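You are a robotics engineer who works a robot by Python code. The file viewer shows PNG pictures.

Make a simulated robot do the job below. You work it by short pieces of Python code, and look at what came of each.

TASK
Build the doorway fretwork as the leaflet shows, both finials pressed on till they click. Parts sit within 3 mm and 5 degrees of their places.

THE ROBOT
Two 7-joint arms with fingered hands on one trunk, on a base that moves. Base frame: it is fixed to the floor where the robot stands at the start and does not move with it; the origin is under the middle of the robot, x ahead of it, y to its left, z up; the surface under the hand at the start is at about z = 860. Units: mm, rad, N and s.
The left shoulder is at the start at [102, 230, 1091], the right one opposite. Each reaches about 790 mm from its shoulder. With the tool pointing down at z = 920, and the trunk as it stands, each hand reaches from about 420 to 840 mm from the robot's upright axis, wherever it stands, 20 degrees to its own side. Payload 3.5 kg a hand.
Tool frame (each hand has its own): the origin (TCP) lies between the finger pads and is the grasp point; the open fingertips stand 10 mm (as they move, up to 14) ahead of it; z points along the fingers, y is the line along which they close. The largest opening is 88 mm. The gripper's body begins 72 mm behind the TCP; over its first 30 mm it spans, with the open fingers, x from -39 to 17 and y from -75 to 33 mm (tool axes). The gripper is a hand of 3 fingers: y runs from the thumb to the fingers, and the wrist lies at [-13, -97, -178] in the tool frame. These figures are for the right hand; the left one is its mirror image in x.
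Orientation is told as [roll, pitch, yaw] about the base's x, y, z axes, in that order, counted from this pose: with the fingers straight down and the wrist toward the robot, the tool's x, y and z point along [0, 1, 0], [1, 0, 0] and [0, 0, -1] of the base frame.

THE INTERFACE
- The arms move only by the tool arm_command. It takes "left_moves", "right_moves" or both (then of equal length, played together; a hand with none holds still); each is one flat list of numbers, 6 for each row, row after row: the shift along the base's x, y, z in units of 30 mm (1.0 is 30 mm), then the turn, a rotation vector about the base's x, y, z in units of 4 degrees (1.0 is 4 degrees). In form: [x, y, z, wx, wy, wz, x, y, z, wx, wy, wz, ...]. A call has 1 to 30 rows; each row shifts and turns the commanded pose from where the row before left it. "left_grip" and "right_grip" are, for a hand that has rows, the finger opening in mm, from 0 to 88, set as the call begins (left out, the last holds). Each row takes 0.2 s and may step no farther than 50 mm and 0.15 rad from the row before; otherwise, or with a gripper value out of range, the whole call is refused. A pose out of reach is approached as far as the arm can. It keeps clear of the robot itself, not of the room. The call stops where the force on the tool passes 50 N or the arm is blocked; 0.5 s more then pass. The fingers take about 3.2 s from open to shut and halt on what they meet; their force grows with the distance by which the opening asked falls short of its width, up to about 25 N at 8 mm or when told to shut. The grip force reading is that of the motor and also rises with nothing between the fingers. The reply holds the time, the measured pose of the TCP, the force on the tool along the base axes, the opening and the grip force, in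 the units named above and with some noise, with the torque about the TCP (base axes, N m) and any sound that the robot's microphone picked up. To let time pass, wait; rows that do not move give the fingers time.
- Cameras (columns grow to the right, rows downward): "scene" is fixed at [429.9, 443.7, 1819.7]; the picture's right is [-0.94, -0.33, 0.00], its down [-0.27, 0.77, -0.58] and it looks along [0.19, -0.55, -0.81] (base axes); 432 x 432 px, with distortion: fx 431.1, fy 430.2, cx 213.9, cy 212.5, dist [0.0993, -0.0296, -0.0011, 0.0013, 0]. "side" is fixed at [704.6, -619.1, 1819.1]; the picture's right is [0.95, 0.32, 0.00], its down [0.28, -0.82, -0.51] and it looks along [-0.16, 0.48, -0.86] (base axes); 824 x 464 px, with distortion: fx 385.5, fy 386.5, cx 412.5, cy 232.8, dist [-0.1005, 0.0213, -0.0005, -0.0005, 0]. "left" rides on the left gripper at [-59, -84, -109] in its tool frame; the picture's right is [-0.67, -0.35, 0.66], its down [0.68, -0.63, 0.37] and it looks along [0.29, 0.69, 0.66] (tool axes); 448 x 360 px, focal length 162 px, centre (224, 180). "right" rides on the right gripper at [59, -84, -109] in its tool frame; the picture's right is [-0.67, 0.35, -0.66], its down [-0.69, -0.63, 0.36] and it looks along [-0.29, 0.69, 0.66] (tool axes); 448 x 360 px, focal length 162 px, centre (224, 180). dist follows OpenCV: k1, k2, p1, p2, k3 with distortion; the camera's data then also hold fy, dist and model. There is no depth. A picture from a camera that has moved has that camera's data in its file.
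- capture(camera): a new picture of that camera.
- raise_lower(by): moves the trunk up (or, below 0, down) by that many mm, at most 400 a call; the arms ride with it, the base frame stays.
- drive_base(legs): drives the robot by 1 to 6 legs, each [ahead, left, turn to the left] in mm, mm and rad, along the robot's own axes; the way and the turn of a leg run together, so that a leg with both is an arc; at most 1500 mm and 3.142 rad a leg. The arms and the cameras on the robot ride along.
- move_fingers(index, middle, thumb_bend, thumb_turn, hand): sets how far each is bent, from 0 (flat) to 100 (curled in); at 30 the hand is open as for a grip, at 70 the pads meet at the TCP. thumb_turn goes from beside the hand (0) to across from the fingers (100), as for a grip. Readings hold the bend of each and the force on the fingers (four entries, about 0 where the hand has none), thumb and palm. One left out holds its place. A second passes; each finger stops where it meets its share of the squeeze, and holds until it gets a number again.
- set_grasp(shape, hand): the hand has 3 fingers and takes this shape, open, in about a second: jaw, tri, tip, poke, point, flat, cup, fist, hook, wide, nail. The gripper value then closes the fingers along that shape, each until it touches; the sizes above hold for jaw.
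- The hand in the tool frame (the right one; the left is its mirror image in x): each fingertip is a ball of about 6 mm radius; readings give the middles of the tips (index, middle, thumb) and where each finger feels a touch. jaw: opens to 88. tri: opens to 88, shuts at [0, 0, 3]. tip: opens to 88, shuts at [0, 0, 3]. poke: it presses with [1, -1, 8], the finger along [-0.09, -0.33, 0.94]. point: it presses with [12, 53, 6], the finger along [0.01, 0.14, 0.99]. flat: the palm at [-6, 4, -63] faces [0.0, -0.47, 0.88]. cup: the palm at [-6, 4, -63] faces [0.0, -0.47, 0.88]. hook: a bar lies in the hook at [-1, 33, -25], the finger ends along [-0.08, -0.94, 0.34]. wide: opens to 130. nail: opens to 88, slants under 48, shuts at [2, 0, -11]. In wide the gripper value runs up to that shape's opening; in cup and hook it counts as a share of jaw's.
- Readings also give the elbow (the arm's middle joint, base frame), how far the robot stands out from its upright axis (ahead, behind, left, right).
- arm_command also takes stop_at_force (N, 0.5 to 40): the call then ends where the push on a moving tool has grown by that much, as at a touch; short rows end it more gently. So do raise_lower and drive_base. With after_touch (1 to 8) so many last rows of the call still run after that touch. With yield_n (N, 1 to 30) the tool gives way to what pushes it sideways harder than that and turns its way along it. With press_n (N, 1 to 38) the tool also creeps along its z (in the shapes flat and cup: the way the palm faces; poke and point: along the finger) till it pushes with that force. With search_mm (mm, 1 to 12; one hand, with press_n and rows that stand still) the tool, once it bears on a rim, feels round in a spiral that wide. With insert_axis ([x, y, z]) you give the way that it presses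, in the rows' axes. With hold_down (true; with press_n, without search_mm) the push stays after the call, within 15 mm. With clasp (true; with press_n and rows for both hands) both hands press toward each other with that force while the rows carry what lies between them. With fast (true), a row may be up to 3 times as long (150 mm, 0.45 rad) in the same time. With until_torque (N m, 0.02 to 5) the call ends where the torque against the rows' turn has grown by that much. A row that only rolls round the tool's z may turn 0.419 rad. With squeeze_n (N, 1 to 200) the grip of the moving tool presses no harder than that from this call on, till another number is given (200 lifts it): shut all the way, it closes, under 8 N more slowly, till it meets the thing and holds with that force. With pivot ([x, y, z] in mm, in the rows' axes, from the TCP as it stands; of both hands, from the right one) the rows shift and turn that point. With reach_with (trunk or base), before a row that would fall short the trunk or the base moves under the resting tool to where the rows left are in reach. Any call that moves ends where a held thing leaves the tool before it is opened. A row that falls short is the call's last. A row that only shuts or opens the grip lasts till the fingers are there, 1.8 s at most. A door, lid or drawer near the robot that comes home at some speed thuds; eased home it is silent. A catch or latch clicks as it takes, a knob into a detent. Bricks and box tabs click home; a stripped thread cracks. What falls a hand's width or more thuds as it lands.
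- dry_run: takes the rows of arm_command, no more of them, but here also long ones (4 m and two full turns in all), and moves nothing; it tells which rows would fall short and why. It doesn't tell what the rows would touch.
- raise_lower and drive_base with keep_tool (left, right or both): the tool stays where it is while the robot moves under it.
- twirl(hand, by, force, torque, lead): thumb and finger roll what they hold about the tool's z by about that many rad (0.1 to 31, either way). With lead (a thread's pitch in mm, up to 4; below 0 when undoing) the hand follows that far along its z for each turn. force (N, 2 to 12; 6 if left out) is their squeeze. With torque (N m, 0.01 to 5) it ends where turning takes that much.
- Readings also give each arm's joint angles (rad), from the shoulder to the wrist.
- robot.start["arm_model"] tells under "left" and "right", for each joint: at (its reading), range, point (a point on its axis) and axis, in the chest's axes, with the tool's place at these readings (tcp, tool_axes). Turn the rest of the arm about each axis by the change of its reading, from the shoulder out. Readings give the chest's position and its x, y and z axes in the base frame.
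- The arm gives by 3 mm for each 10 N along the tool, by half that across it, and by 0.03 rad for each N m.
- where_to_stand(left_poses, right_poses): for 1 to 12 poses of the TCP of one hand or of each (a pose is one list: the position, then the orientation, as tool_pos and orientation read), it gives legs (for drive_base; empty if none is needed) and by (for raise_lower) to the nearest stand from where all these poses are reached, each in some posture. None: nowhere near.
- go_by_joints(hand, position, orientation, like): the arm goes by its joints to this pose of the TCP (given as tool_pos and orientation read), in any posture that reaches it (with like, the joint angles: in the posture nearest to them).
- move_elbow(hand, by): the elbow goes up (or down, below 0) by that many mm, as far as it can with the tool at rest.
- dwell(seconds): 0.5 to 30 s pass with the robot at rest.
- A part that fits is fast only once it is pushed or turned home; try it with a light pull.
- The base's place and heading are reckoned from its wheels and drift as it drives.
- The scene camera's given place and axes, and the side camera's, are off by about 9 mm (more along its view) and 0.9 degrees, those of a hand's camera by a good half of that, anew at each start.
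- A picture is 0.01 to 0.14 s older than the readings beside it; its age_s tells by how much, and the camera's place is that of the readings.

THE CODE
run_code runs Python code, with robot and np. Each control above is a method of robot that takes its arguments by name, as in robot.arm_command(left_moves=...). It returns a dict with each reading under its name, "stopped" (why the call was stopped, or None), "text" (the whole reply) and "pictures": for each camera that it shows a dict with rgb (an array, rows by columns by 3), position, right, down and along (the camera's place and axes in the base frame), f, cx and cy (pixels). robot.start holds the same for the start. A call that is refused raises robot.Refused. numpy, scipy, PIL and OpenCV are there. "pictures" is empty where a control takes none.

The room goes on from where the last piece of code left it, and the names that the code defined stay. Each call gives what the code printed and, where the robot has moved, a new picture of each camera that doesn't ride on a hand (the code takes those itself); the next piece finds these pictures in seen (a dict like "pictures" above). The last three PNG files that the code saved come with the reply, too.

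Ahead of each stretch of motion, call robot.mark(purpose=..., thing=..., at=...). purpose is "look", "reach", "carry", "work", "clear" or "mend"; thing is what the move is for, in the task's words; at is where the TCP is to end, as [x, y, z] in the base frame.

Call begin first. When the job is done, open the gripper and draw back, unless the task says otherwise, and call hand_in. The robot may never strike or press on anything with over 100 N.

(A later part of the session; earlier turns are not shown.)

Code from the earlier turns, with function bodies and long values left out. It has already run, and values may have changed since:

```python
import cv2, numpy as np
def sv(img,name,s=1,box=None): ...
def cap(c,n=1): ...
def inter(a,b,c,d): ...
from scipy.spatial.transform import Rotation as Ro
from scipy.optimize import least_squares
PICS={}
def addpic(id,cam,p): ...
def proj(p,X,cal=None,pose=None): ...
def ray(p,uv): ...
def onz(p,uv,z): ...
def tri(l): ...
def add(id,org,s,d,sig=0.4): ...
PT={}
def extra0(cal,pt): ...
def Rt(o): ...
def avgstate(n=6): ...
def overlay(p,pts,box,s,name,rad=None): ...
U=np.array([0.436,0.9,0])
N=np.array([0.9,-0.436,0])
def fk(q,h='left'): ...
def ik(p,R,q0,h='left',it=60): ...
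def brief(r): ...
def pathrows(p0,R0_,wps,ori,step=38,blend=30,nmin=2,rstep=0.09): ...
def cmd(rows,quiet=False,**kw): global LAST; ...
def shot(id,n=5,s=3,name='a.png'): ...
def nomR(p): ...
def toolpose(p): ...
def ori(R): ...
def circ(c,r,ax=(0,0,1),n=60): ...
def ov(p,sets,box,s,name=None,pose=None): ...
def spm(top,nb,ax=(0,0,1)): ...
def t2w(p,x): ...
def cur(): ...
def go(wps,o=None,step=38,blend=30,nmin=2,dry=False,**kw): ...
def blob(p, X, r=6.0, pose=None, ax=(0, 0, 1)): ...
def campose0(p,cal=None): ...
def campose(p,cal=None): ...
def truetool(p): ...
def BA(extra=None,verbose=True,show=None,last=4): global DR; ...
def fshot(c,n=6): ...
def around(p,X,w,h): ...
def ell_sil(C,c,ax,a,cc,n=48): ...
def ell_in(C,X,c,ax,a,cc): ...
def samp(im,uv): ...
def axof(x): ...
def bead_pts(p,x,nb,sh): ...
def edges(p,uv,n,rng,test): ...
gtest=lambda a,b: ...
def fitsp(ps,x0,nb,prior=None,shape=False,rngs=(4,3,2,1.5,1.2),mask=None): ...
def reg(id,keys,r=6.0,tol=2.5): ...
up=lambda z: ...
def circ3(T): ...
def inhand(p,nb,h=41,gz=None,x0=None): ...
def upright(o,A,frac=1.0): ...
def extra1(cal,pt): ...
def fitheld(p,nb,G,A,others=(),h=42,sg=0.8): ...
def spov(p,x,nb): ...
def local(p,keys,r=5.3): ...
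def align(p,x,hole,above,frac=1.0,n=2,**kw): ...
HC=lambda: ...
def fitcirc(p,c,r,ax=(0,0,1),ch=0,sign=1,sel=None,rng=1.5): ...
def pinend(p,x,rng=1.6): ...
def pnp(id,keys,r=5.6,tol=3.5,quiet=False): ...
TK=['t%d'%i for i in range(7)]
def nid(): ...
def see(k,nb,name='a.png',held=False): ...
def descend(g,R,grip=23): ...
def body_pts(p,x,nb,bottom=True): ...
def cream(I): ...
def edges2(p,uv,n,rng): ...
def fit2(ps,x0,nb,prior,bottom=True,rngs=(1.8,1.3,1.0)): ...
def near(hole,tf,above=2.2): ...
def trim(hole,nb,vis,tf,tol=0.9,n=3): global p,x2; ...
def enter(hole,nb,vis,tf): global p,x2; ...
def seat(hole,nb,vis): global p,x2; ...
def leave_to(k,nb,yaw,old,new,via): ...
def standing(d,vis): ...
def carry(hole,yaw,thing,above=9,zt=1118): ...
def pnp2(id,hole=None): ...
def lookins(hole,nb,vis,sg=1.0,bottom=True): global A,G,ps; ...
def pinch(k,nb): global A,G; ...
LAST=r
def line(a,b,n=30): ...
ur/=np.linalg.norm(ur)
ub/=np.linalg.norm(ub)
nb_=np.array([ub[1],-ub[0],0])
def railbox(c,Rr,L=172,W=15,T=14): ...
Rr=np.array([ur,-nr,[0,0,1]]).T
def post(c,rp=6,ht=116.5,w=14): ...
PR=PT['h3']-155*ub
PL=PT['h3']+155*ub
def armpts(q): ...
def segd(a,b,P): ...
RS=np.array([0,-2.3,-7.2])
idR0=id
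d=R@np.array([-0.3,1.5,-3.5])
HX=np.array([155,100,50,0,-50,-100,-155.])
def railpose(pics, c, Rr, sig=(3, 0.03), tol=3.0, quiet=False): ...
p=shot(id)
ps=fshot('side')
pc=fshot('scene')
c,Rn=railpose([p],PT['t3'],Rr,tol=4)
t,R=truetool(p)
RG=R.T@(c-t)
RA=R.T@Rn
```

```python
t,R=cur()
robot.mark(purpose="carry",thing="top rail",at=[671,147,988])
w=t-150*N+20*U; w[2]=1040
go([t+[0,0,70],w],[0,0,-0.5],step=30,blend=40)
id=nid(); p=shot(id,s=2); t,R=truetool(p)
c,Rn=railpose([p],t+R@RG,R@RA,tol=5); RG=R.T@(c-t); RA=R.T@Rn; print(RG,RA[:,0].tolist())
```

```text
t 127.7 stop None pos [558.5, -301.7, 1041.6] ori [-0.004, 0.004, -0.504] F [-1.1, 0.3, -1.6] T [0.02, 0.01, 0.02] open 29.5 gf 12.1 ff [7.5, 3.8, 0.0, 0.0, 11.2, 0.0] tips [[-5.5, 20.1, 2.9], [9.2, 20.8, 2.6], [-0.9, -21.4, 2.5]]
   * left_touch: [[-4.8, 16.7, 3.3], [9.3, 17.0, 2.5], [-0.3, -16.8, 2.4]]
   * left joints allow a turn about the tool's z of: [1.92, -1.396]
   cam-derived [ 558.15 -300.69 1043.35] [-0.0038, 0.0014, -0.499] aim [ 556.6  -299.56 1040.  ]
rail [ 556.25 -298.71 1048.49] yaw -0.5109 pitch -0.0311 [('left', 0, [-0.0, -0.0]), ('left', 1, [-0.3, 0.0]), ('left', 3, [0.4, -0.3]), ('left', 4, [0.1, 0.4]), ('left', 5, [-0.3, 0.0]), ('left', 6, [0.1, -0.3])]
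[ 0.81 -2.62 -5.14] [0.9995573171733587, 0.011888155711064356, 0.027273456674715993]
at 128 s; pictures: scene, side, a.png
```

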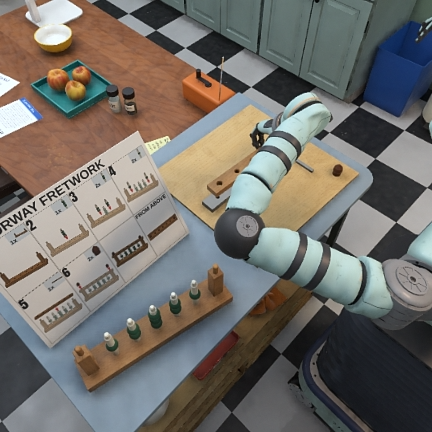

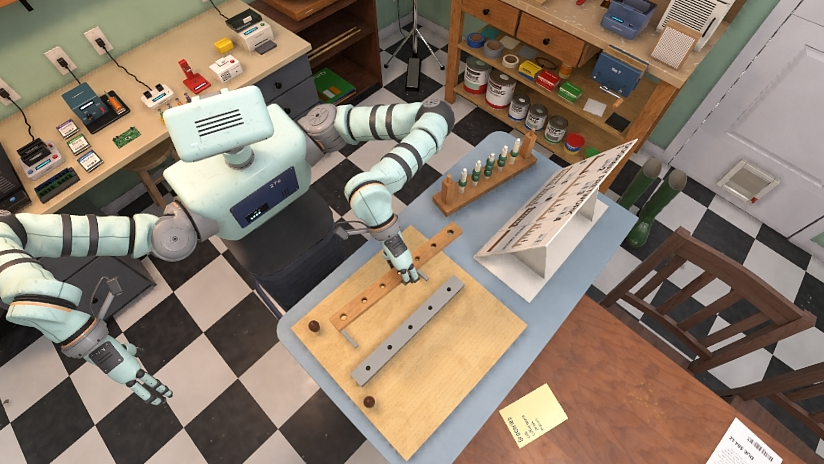

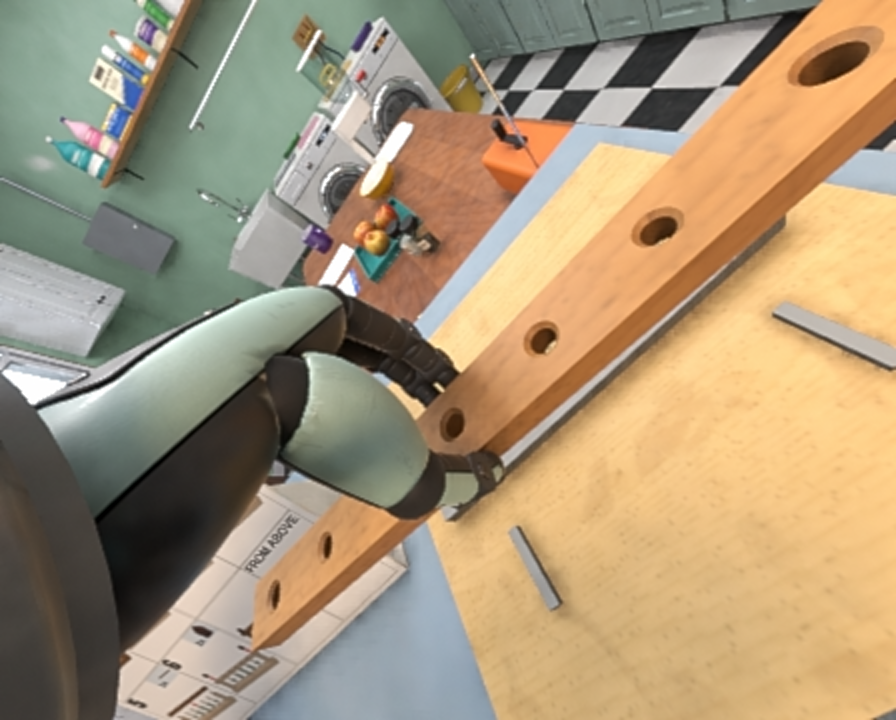

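```python
RD=dict(top=1.7,bot=-14.5,W=16.0)
def rail_edge_pts(p,c,RR,rd):
    xs_=np.r_[np.arange(-150,-20,8.),np.arange(95,176,8.)]
    X=[];Y=[]
    for yy,zz in[(-rd['W'],rd['top']),(rd['W'],rd['top']),(rd['W'],rd['bot'])]:
        L=np.c_[xs_,np.full(len(xs_),yy),np.full(len(xs_),zz)]; X.append(c+L@RR.T)
    X=np.vstack(X); uv=proj(p,X); tg=proj(p,X+RR[:,0])-uv; n=np.c_[tg[:,1],-tg[:,0]]; n/=np.linalg.norm(n,axis=1)[:,None]
    return uv,n
def edges3(p,uv,n,rng,thr=25):
    s=np.arange(-rng-1.5,rng+1.51,0.1); Q=uv[:,None]+n[:,None]*s[None,:,None]
    I=np.stack([samp(p['rgb'][...,k],Q) for k in range(3)],-1)
    g=np.linalg.norm(np.gradient(I,axis=1),axis=2); g[:,np.abs(s)>rng]=-1
    k=g.argmax(1); ii=np.arange(len(k)); E=Q[ii,k]; H,W=p['rgb'].shape[:2]
    return E,(np.linalg.norm(I[ii,k-12]-I[ii,k+12],axis=1)>thr)&(np.abs(s[k])<rng-0.15)&(E[:,0]>4)&(E[:,0]<W-4)&(E[:,1]>4)&(E[:,1]<H-4)
def rim_pts(p,c,RR,rd):
    U_=[];N_=[]
    for i in(0,1,3,4,5,6):
        X=c+RR@[HX[i],0,rd['top']]; uv=proj(p,circ(X,rd['r1'] if i in(0,6) else rd['r0'],RR[:,2],20))
        tg=np.roll(uv,-1,0)-np.roll(uv,1,0); n=np.c_[tg[:,1],-tg[:,0]]; n/=np.linalg.norm(n,axis=1)[:,None]; U_.append(uv);N_.append(n)
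    return np.vstack(U_),np.vstack(N_)
# calibrate the edge offsets on the pictures in which the rail lay flat
for i in(idR0,'left%d'%(int(idR0[4:])+1)):
    q=PICS[i]; y=np.array([1.7,-14.5,16.0])
    for rng in(3,1.5):
        uv,n=rail_edge_pts(q,PT['t3'],Rr,dict(zip(('top','bot','W'),y))); E,ok=edges3(q,uv,n,rng)
        s=least_squares(lambda y:((rail_edge_pts(q,PT['t3'],Rr,dict(zip(('top','bot','W'),y)))[0]-E)*n).sum(1)[ok],y,loss='soft_l1',f_scale=0.3); y=s.x
    print(i,y,ok.sum(),np.sqrt(np.mean(s.fun**2)))
Rb_=np.array([ub,-nb_,[0,0,1]]).T
Rtool=Rb_@RA.T; o=ori(Rtool); tg=PT['h3']+[0,0,145]-Rtool@RG; print(o.tolist(),tg)
t,R=cur()
go([(t+tg)/2+[0,0,22],tg+[0,0,26],tg],o,step=30,blend=25)
id=nid(); p=shot(id,s=3); pnp2(id); t,R=truetool(p); ps=fshot('side',8); pc=fshot('scene',8)
c,Rn=railpose([p],t+R@RG,R@RA,tol=5); RG=R.T@(c-t); RA=R.T@Rn; print(RG,RA[:,0].tolist())
c2,Rn2=railpose([ps,pc],c,Rn)
def ends(c,Rn):
    for nm,s,P_ in(('L',1,PL),('R',-1,PR)):
        b=c+Rn@[155*s,0,-14.5]-(P_+[0,0,117.7]); print('  ',nm,'along',round(b@ub,2),'across',round(b@nb_,2),'above pin',round(b[2],2))
ends(c,Rn); ends(c2,Rn2)
sv(ps['rgb'],'b.png',8,(420,110,550,225)); sv(pc['rgb'],'c.png',6,(55,245,245,400))
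```

```text
left59 [  0.51 -15.49  16.97] 71 0.37927010006731066
left60 [  0.77 -14.88  16.89] 82 0.5449390203977856
[0.027322623724983675, 0.003688819068132343, -0.6311638315227683] [ 670.83  146.62 1026.52]
t 133.0 stop None pos [670.0, 146.1, 1025.1] ori [0.032, 0.001, -0.639] F [0.4, -0.3, -0.4] T [0.01, -0.02, -0.01] open 29.5 gf 11.8 ff [7.5, 3.7, 0.0, 0.1, 11.1, 0.0] tips [[-5.5, 20.1, 2.9], [9.2, 20.8, 2.6], [-0.9, -21.4, 2.5]]
   * left_touch: [[-5.0, 15.7, 2.9], [8.3, 16.9, 3.2], [-0.2, -17.0, 1.9]]
   * left joints allow a turn about the tool's z of: [0.524, -1.745]
   cam-derived [ 669.77  146.25 1026.03] [0.0325, 0.0005, -0.6339] aim [ 670.83  146.62 1026.52]
pnp2 [11, 23, 10, 20, 14] [-0.49 -0.15 -0.67 -0.25  1.13 -0.72] rms 0.16
rail [ 667.21  147.58 1030.24] yaw -0.6457 pitch 0.0055 [('left', 0, [0.0, -0.1]), ('left', 1, [0.0, 0.1]), ('left', 3, [-0.3, -0.1]), ('left', 4, [0.3, 0.1]), ('left', 5, [-0.0, -0.1]), ('left', 6, [-0.1, 0.0])]
[ 0.26 -2.51 -4.98] [0.9995995654380867, 0.011069415182308464, 0.026041828344249642]
rail [ 667.8   148.21 1031.8 ] yaw -0.649 pitch -0.0048 [('side', 0, [0.1, -0.0]), ('side', 1, [-0.1, 0.0]), ('side', 3, [0.2, 0.0]), ('side', 4, [0.0, -0.0]), ('side', 5, [0.1, 0.0]), ('side', 6, [-0.3, 0.0]), ('scene', 0, [-0.1, 0.1]), ('scene', 1, [0.0, -0.2]), ('scene', 2, [0.1, 0.2]), ('scene', 5, [-0.2, -0.4]), ('scene', 6, [0.1, 0.1])]
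   L along -1.96 across -0.41 above pin 12.2
   R along -1.95 across -1.24 above pin 10.49
   L along -1.26 across 0.19 above pin 12.16
   R along -1.25 across -1.66 above pin 13.66
at 133 s; pictures: scene, side, a.png, b.png, c.png
```

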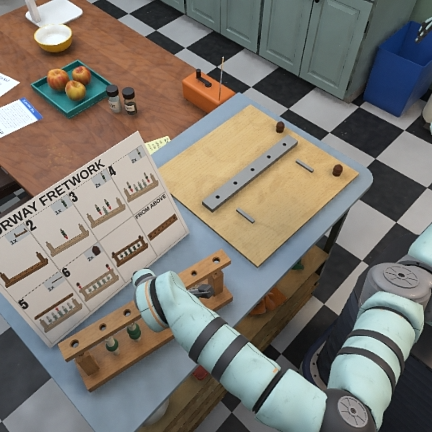

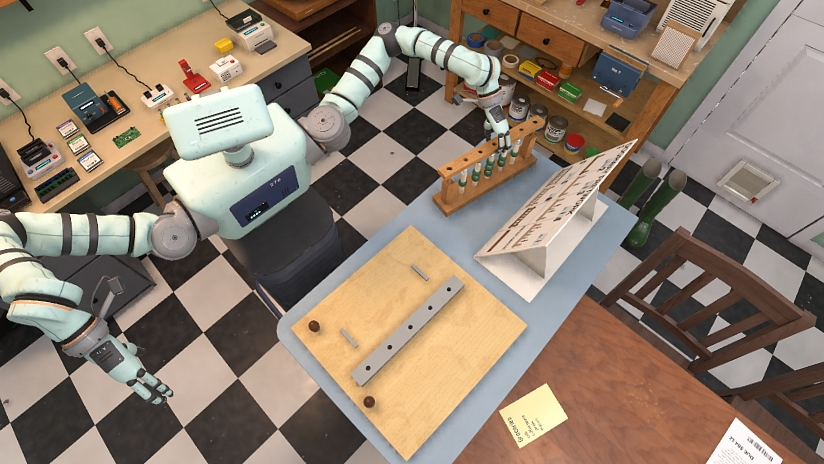

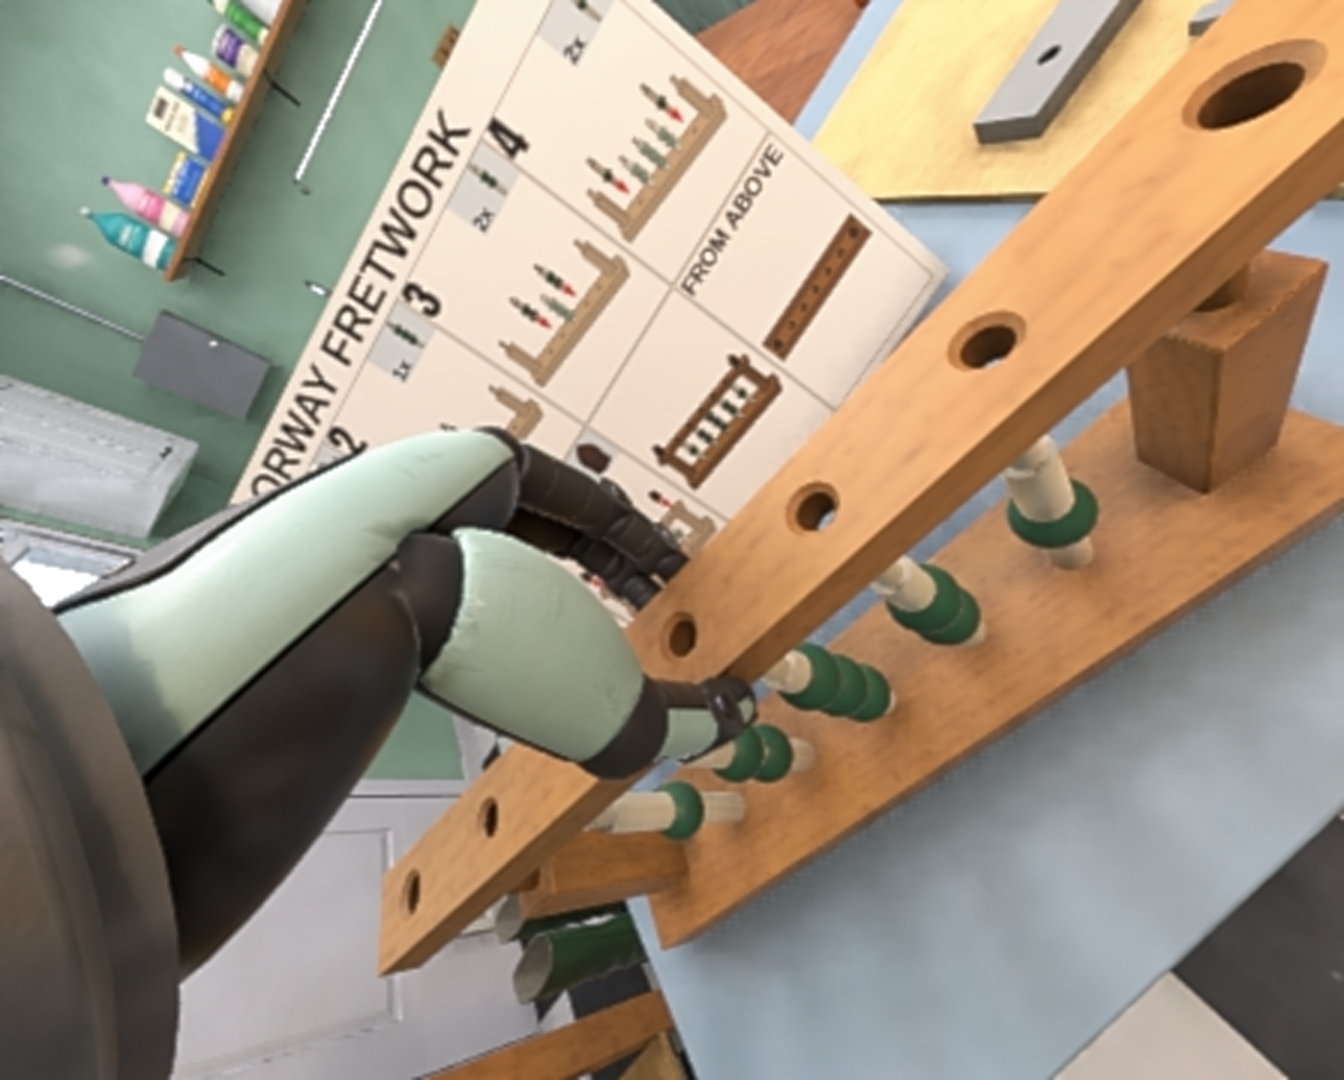

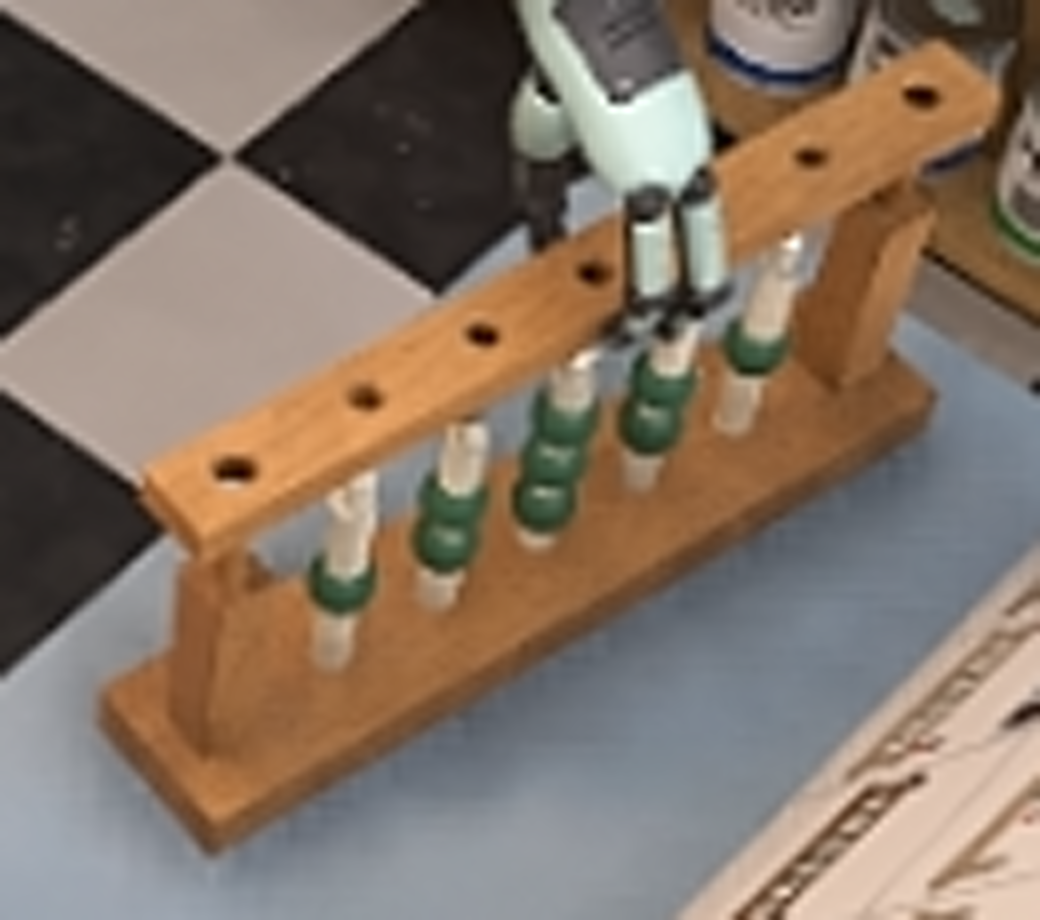

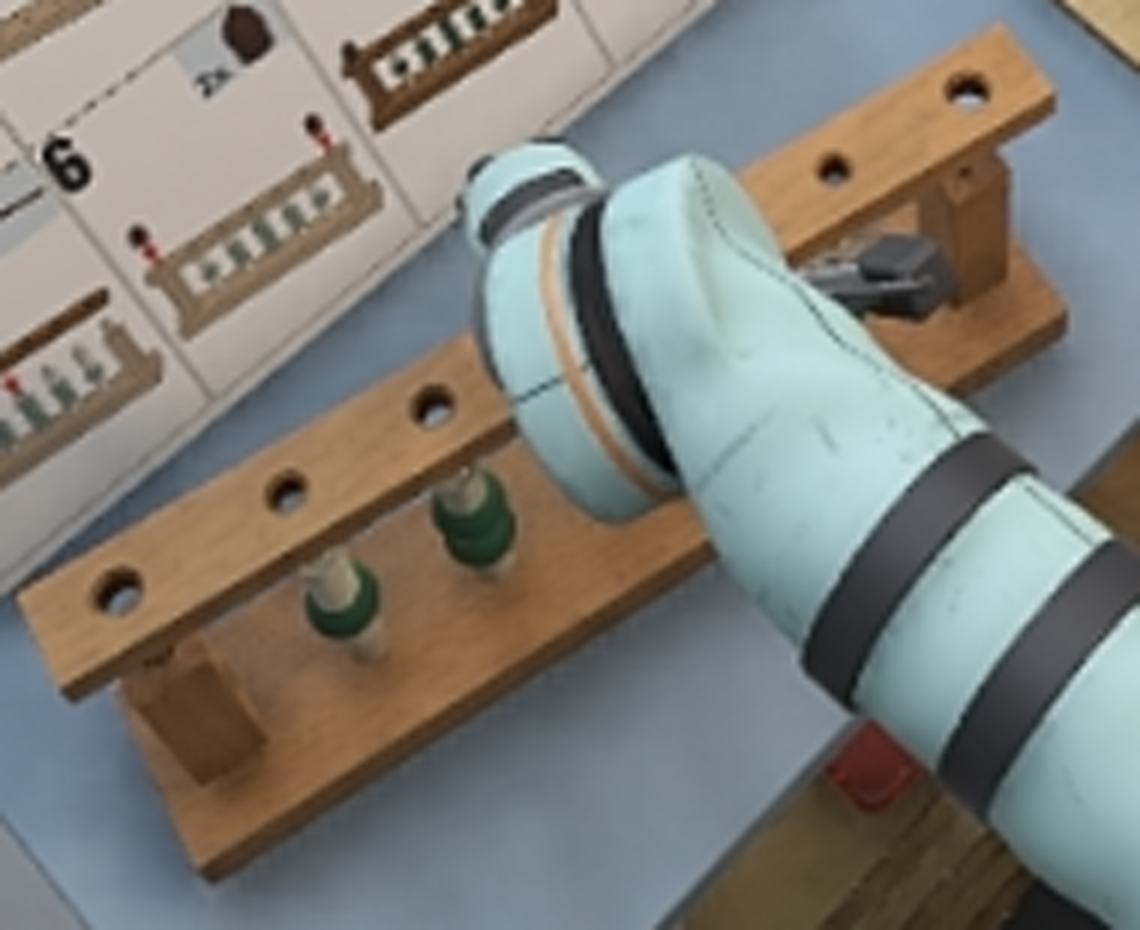

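```python
RD=dict(top=0.65,bot=-15.2,W=16.9)
def rollfit(p,c,Rn):
    y=np.zeros(1); f=lambda y:Rn@Ro.from_rotvec([y[0],0,0]).as_matrix()
    for rng in(2.5,1.3):
        uv,n=rail_edge_pts(p,c,f(y),RD); E,ok=edges3(p,uv,n,rng)
        s=least_squares(lambda y:((rail_edge_pts(p,c,f(y),RD)[0]-E)*n).sum(1)[ok],y,loss='soft_l1',f_scale=0.3); y=s.x
    print('roll corr',round(y[0],4),'world roll',round(f(y)[2,1],4),ok.sum(),round(np.sqrt(np.mean(s.fun**2)),2)); return f(y)
def ends(c,Rn):
    E=[]
    for nm,s,P_ in(('L',1,PL),('R',-1,PR)):
        b=c+Rn@[155*s,0,-15.2]-(P_+[0,0,117.7]); E.append([b@ub,b@nb_,b[2]])
    print('   ends (along, across, above pin top) L',np.array(E[0]),'R',np.array(E[1])); return np.array(E)
def lookrail():
    global RG,RA,p,ps,pc
    id=nid(); p=shot(id,s=2); pnp2(id); t,R=truetool(p); ps=fshot('side',8); pc=fshot('scene',8); ps['cx']+=0.04
    c,Rn=railpose([p],t+R@RG,R@RA,tol=4); RG=R.T@(c-t); RA=R.T@Rn; print(RG,RA[:,0].tolist()); ends(c,Rn); rollfit(p,c,Rn)
    c2,Rn2=railpose([ps],c,Rn,sig=(0.6,0.003)); E=ends(c2,Rn2)
    sv(ps['rgb'],'b.png',8,(420,110,550,225)); sv(pc['rgb'],'c.png',6,(55,245,245,400))
    return c2,Rn2,E
rollfit(p,c,Rn)
c2,Rn2=railpose([ps],c,Rn,sig=(0.6,0.003)); E=ends(c2,Rn2)
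def railmove(E,above,n=2,k=0.9,**kw):
    m=E.mean(0); d=-k*(m[0]*ub+m[1]*nb_)+[0,0,above-m[2]]
    rv=k*(np.array([0,0,(E[0,1]-E[1,1])/310])-nb_*(E[0,2]-E[1,2])/310)
    print('move',d,rv.tolist())
    rows=[np.r_[d[:2]/30*(i==0),d[2]/30/n,rv/np.radians(4)*(i==0)] for i in range(n)]
    return cmd(rows,**kw)
print('check sign',Ro.from_rotvec(-nb_*0.01).as_matrix()@ub, (Ro.from_rotvec([0,0,0.01]).as_matrix()@ub)@nb_)
railmove(E,3.0)
c,Rn,E=lookrail()
```

```text
roll corr -0.0033 world roll -0.0057 77 0.53
rail [ 667.67  149.01 1030.88] yaw -0.6489 pitch -0.0015 [('side', 0, [0.1, -0.1]), ('side', 1, [-0.1, -0.0]), ('side', 3, [0.2, 0.0]), ('side', 4, [-0.0, 0.0]), ('side', 5, [0.1, 0.1]), ('side', 6, [-0.3, 0.2])]
   ends (along, across, above pin top) L [-0.64 -0.41 11.06] R [-0.63 -2.21 11.51]
check sign [ 0.6   0.8  -0.01] -0.009999833334166701
move [ 1.28 -0.25 -8.28] [0.0010489690229405712, -0.0007859914896293222, 0.0052249004057503155]
t 133.7 stop None pos [671.0, 145.7, 1017.4] ori [0.032, 0.001, -0.639] F [0.7, 0.1, -1.4] T [0.01, -0.03, -0.01] open 29.5 gf 11.9 ff [7.5, 3.7, 0.1, 0.1, 11.1, 0.0] tips [[-5.5, 20.1, 2.9], [9.2, 20.8, 2.6], [-0.9, -21.4, 2.5]]
   * left_touch: [[-5.1, 16.2, 2.6], [8.8, 17.3, 3.3], [-0.2, -16.9, 2.6]]
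   * left joints allow a turn about the tool's z of: [0.698, -1.745]
pnp2 [7, 10, 7, 17, 15] [ 0.26  1.09 -0.57  1.83 -0.22 -0.21] rms 0.18
rail [ 668.41  146.83 1021.9 ] yaw -0.6447 pitch 0.0049 [('left', 0, [0.0, -0.2]), ('left', 1, [0.0, 0.2]), ('left', 3, [-0.3, -0.1]), ('left', 4, [0.3, 0.1]), ('left', 5, [-0.0, -0.1]), ('left', 6, [-0.1, 0.0])]
[ 0.3  -2.52 -5.  ] [0.999556662444898, 0.011051205079296017, 0.027646870135947056]
   ends (along, across, above pin top) L [-1.84  0.83  3.06] R [-1.83  0.33  1.54]
roll corr -0.0002 world roll -0.0024 77 0.53
rail [ 668.83  148.11 1022.66] yaw -0.6469 pitch 0.0013 [('side', 0, [-0.0, -0.1]), ('side', 1, [-0.0, -0.1]), ('side', 3, [-0.1, 0.6]), ('side', 4, [0.2, -0.0]), ('side', 5, [0.0, -0.0]), ('side', 6, [-0.2, 0.1])]
   ends (along, across, above pin top) L [-0.62  0.75  3.28] R [-0.61 -0.45  2.86]
at 134 s; pictures: scene, side, a.png, b.png, c.png
```

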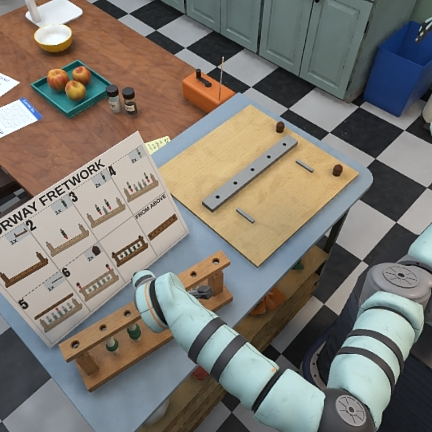

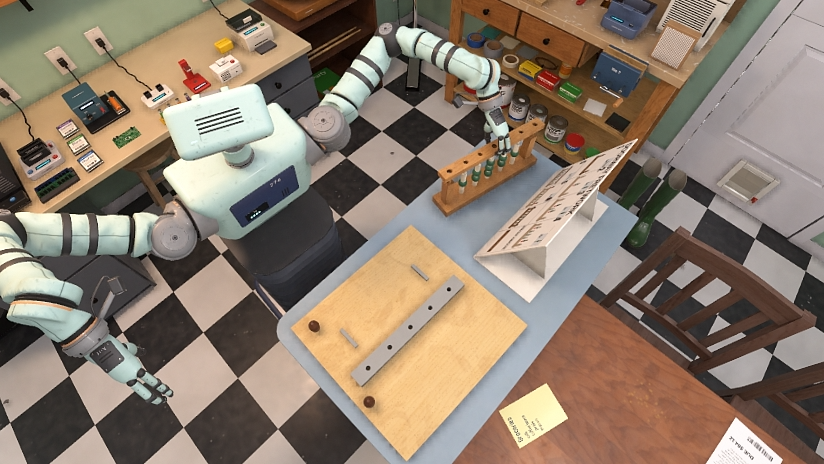

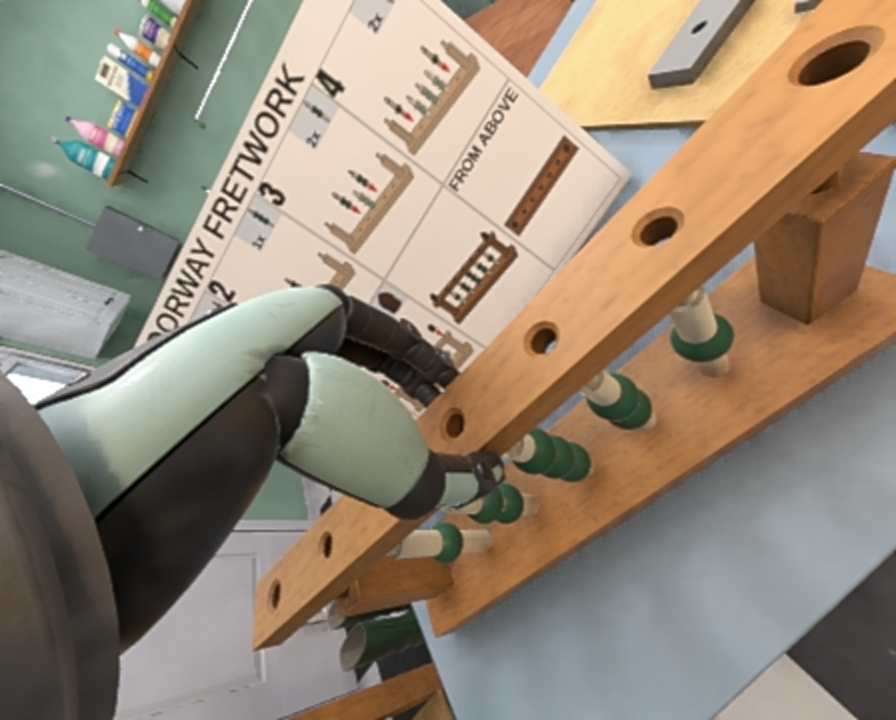

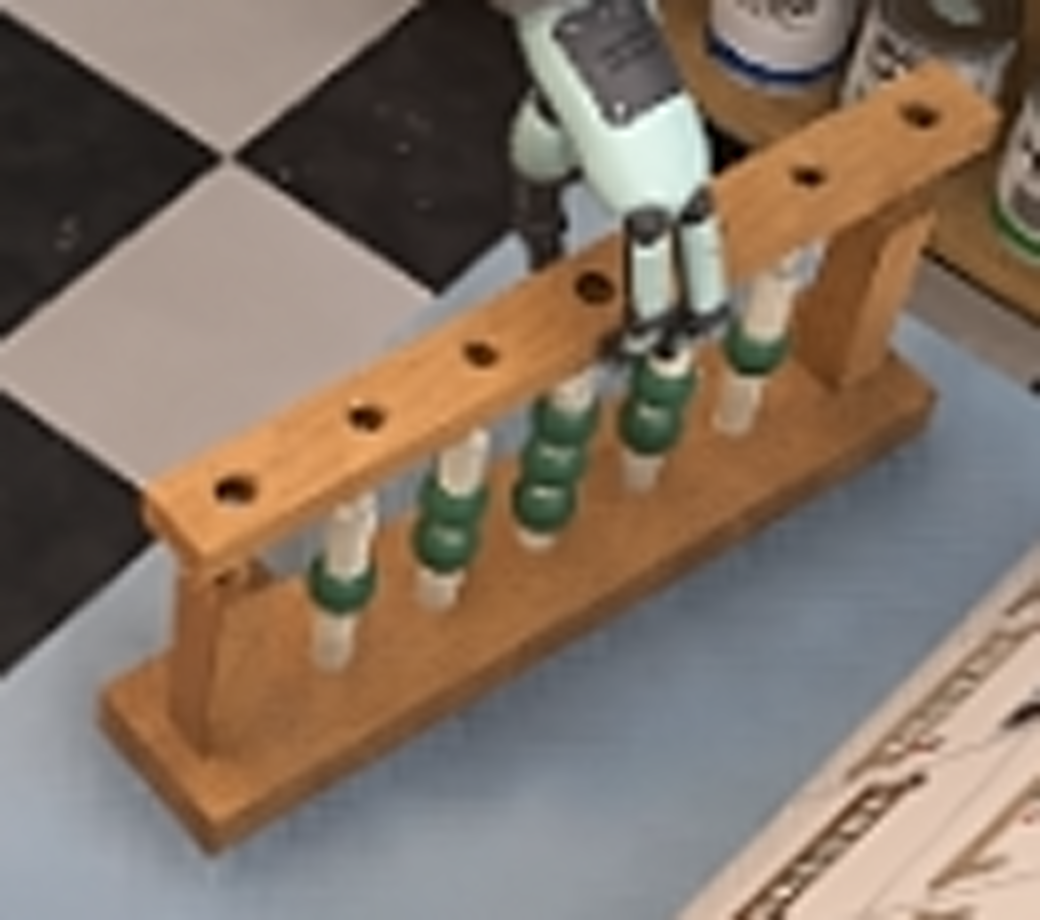

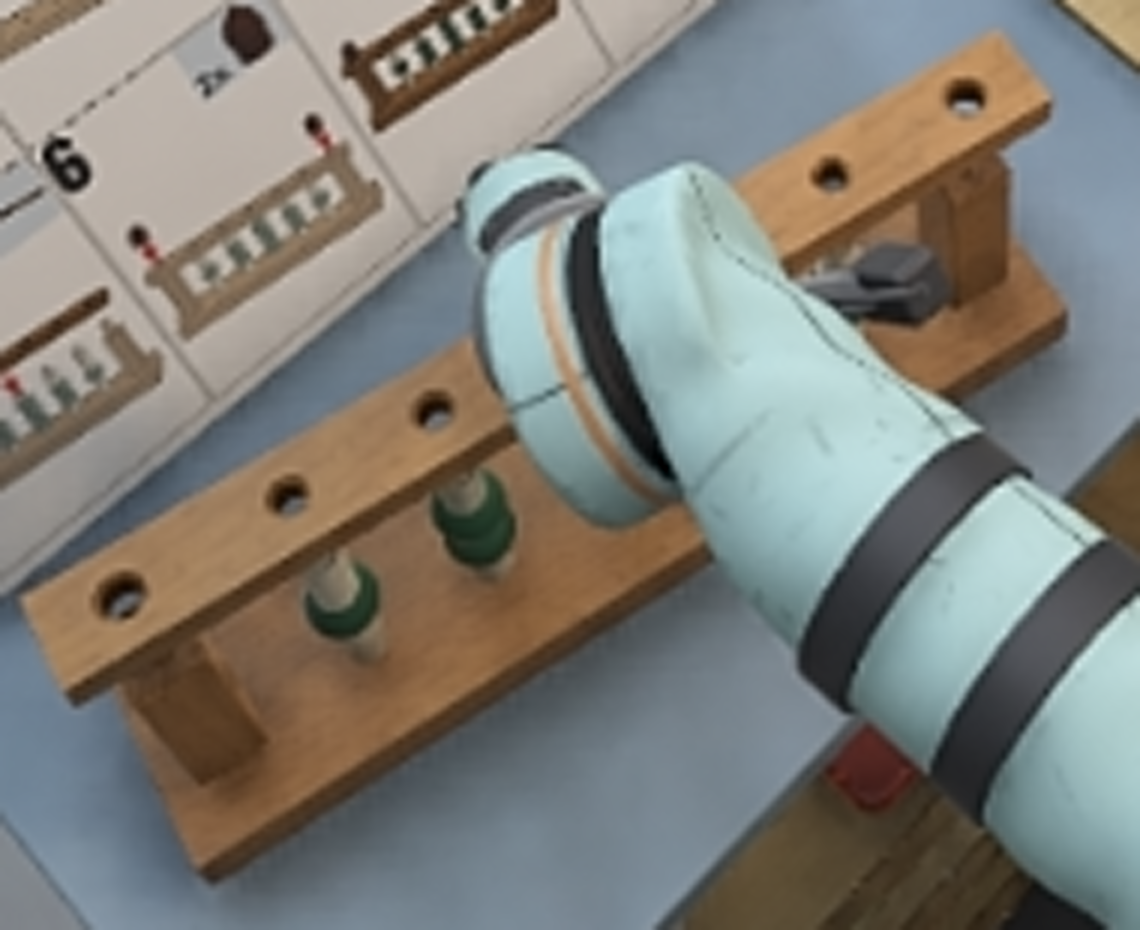

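```python
d=1.0*ub-0.3*nb_
cmd([[d[0]/30,d[1]/30,-1/30,0,0,0]]+[[0,0,-2/30,0,0,0]]*5,stop_at_force=4)
c,Rn,E=lookrail()
```

```text
t 135.3 stop None pos [671.3, 146.6, 1006.1] ori [0.032, 0.001, -0.639] F [1.1, 0.7, -1.2] T [-0.06, -0.04, 0.02] open 29.3 gf 12.7 ff [6.9, 4.4, 0.0, 0.0, 10.6, 0.0] tips [[-5.5, 20.1, 2.9], [9.2, 20.8, 2.6], [-0.9, -21.4, 2.5]]
   * left_touch: [[-5.2, 17.2, 3.4], [9.2, 16.9, 2.4], [0.1, -16.3, 2.4]]
   * left joints allow a turn about the tool's z of: [0.698, -1.92]
pnp2 [5, 11, 8, 16, 13] [-1.32 -0.6  -0.66 -0.74  2.25  0.31] rms 0.2
rail [ 669.17  148.31 1010.47] yaw -0.6477 pitch -0.0354 [('left', 0, [0.1, 0.2]), ('left', 1, [0.0, -0.1]), ('left', 3, [-0.4, -0.3]), ('left', 4, [0.3, 0.2])]
[ 0.63 -2.01 -4.72] [0.997673265069601, 0.012364986483837053, 0.06704597881020813]
   ends (along, across, above pin top) L [ -0.91   1.05 -14.61] R [-0.71 -0.4  -3.62]
roll corr -0.0032 world roll -0.0074 70 0.62
rail [ 669.33  149.42 1011.31] yaw -0.6506 pitch -0.0372 [('side', 0, [-0.2, 0.3]), ('side', 1, [0.1, -0.3]), ('side', 3, [0.1, -0.1]), ('side', 4, [-0.2, -0.1]), ('side', 5, [0.1, 0.2]), ('side', 6, [-0.1, 0.1])]
   ends (along, across, above pin top) L [  0.03   0.96 -14.04] R [ 0.26 -1.38 -2.5 ]
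at 135 s; pictures: scene, side, a.png, b.png, c.png
```

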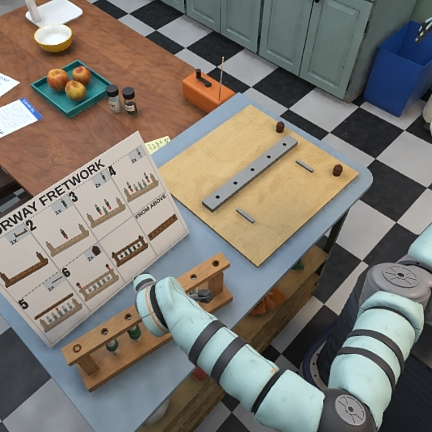

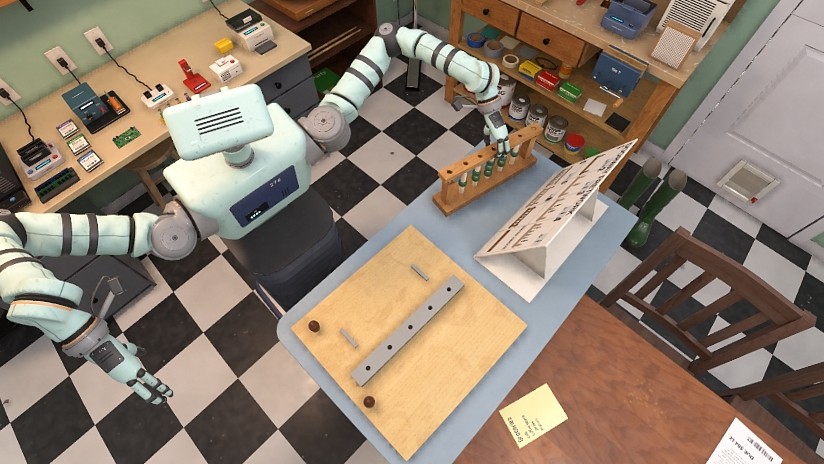

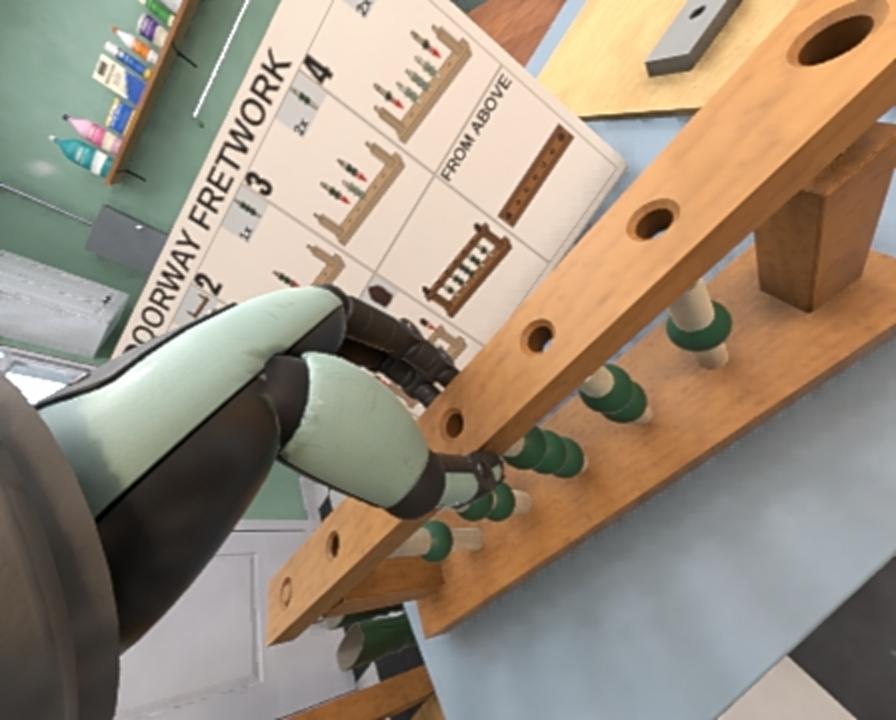

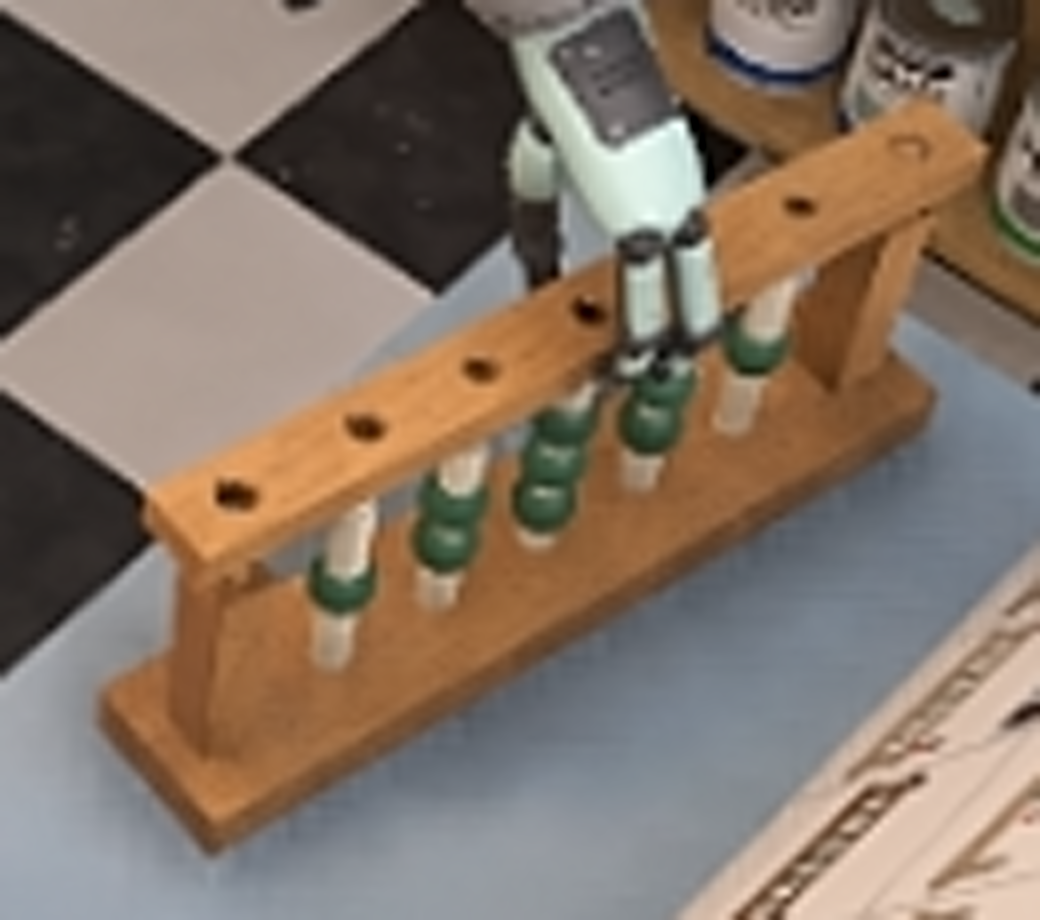

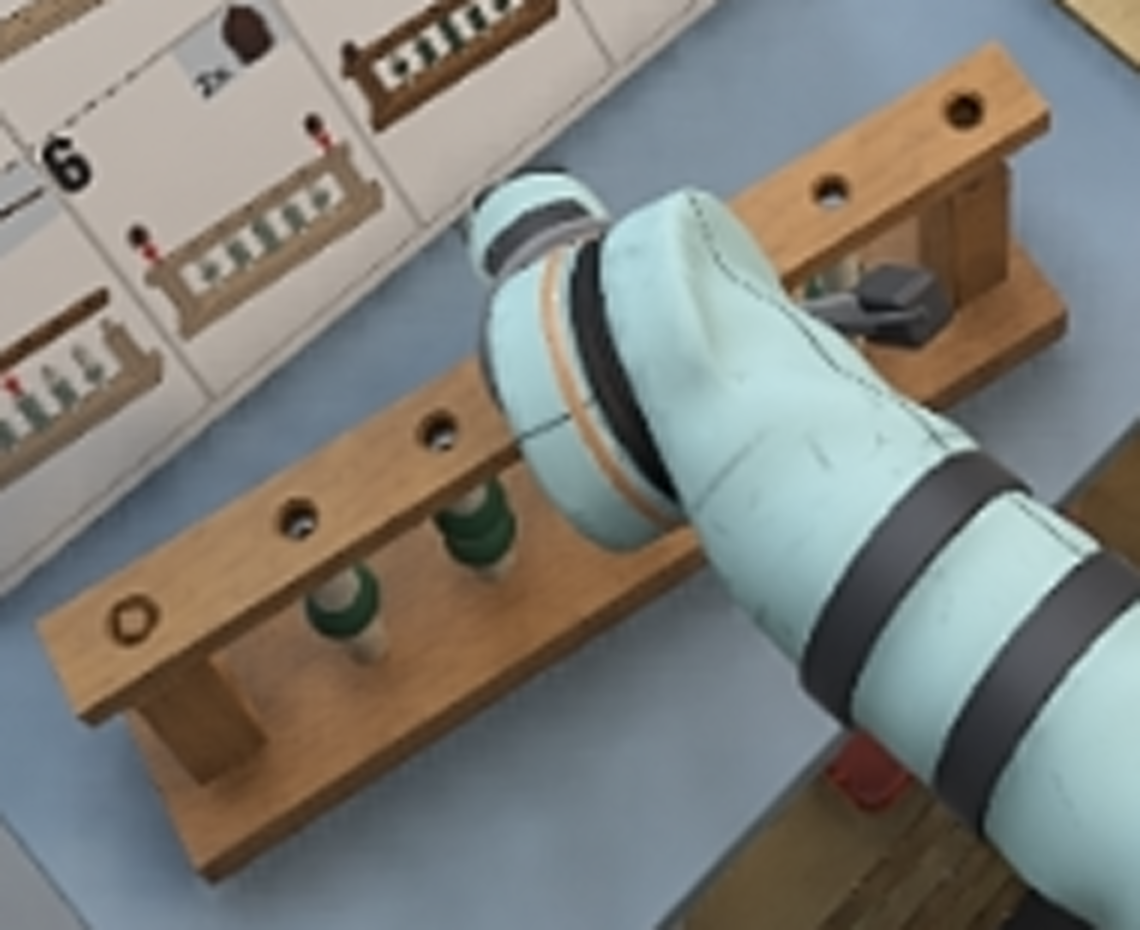

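```python
robot.mark(purpose="work",thing="top rail",at=[671,147,988])
d=0.5*ub+0.3*nb_; rv=nb_*0.05
cmd([np.r_[d/30/4,rv/np.radians(4)/4]]*4+[[0]*6]*2,stop_at_force=6)
t,R=cur(); RA_old=RA.copy()
def railseek(p):
    # try several pitches, keep the one with most holes found
    global RA
    t,R=truetool(p); best=None
    for a in np.arange(-0.09,0.091,0.006):
        Rq=R@RA@Ro.from_rotvec([0,a,0]).as_matrix(); c=t+R@RG
        uv,n=rail_edge_pts(p,c,Rq,RD); E_,ok=edges3(p,uv,n,0.9)
        if best is None or ok.sum()>best[0]: best=(ok.sum(),a)
    print('seek',best); RA=RA@Ro.from_rotvec([0,best[1],0]).as_matrix()
def railedge(p,c,Rn):
    z=np.zeros(6); f=lambda z:(c+z[:3],Ro.from_rotvec(z[3:]).as_matrix()@Rn)
    for rng in(2.0,1.2):
        uv,n=rail_edge_pts(p,*f(z),RD); E_,ok=edges3(p,uv,n,rng)
        s=least_squares(lambda z:np.r_[((rail_edge_pts(p,*f(z),RD)[0]-E_)*n).sum(1)[ok]/0.8,z[:3]/0.4,z[3:]/0.02],z,loss='soft_l1',x_scale='jac'); z=s.x
    c,Rn=f(z); print('edge fit',c,'yaw',round(np.arctan2(-Rn[0,0],Rn[1,0]),4),'pitch',round(Rn[2,0],4),'roll',round(Rn[2,1],4),ok.sum()); return c,Rn
def lookrail():
    global RG,RA,p,ps,pc
    id=nid(); p=shot(id,s=2); pnp2(id); t,R=truetool(p); ps=fshot('side',8); pc=fshot('scene',8); ps['cx']+=0.04
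    railseek(p); c,Rn=railedge(p,t+R@RG,R@RA); RG=R.T@(c-t); RA=R.T@Rn; print(RG,RA[:,0].tolist()); E=ends(c,Rn)
    sv(ps['rgb'],'b.png',8,(420,110,550,225)); sv(pc['rgb'],'c.png',6,(55,245,245,400))
    return c,Rn,E
c,Rn,E=lookrail()
```

```text
t 136.7 stop None pos [671.2, 146.8, 1005.7] ori [0.078, 0.0, -0.637] F [-0.6, -0.5, -0.7] T [0.0, 0.01, -0.03] open 29.3 gf 12.5 ff [6.7, 4.3, 0.0, 0.0, 11.0, 0.0] tips [[-5.5, 20.1, 2.9], [9.2, 20.8, 2.6], [-0.9, -21.4, 2.5]]
   * left_mean force: [-0.46, -0.74, -1.06]
   * left_touch: [[-5.1, 17.6, 3.4], [9.0, 17.6, 2.6], [0.3, -17.5, 1.9]]
   * right_mean force: [0.18, 0.18, -0.22]
   * left joints allow a turn about the tool's z of: [0.698, -1.745]
pnp2 [10, 13, 5, 19, 16] [-0.48 -0.17  0.04 -0.11  0.41  0.71] rms 0.16
seek (np.int64(49), np.float64(-0.029999999999999943))
edge fit [ 669.37  148.1  1010.09] yaw -0.6447 pitch 0.0373 roll -0.002 79
[ 0.58 -2.54 -4.53] [0.9992155429742304, 0.009227204257836248, 0.038511782356853375]
   ends (along, across, above pin top) L [ 0.14  0.84 -3.71] R [  0.36   0.32 -15.27]
at 137 s; pictures: scene, side, a.png, b.png, c.png
```

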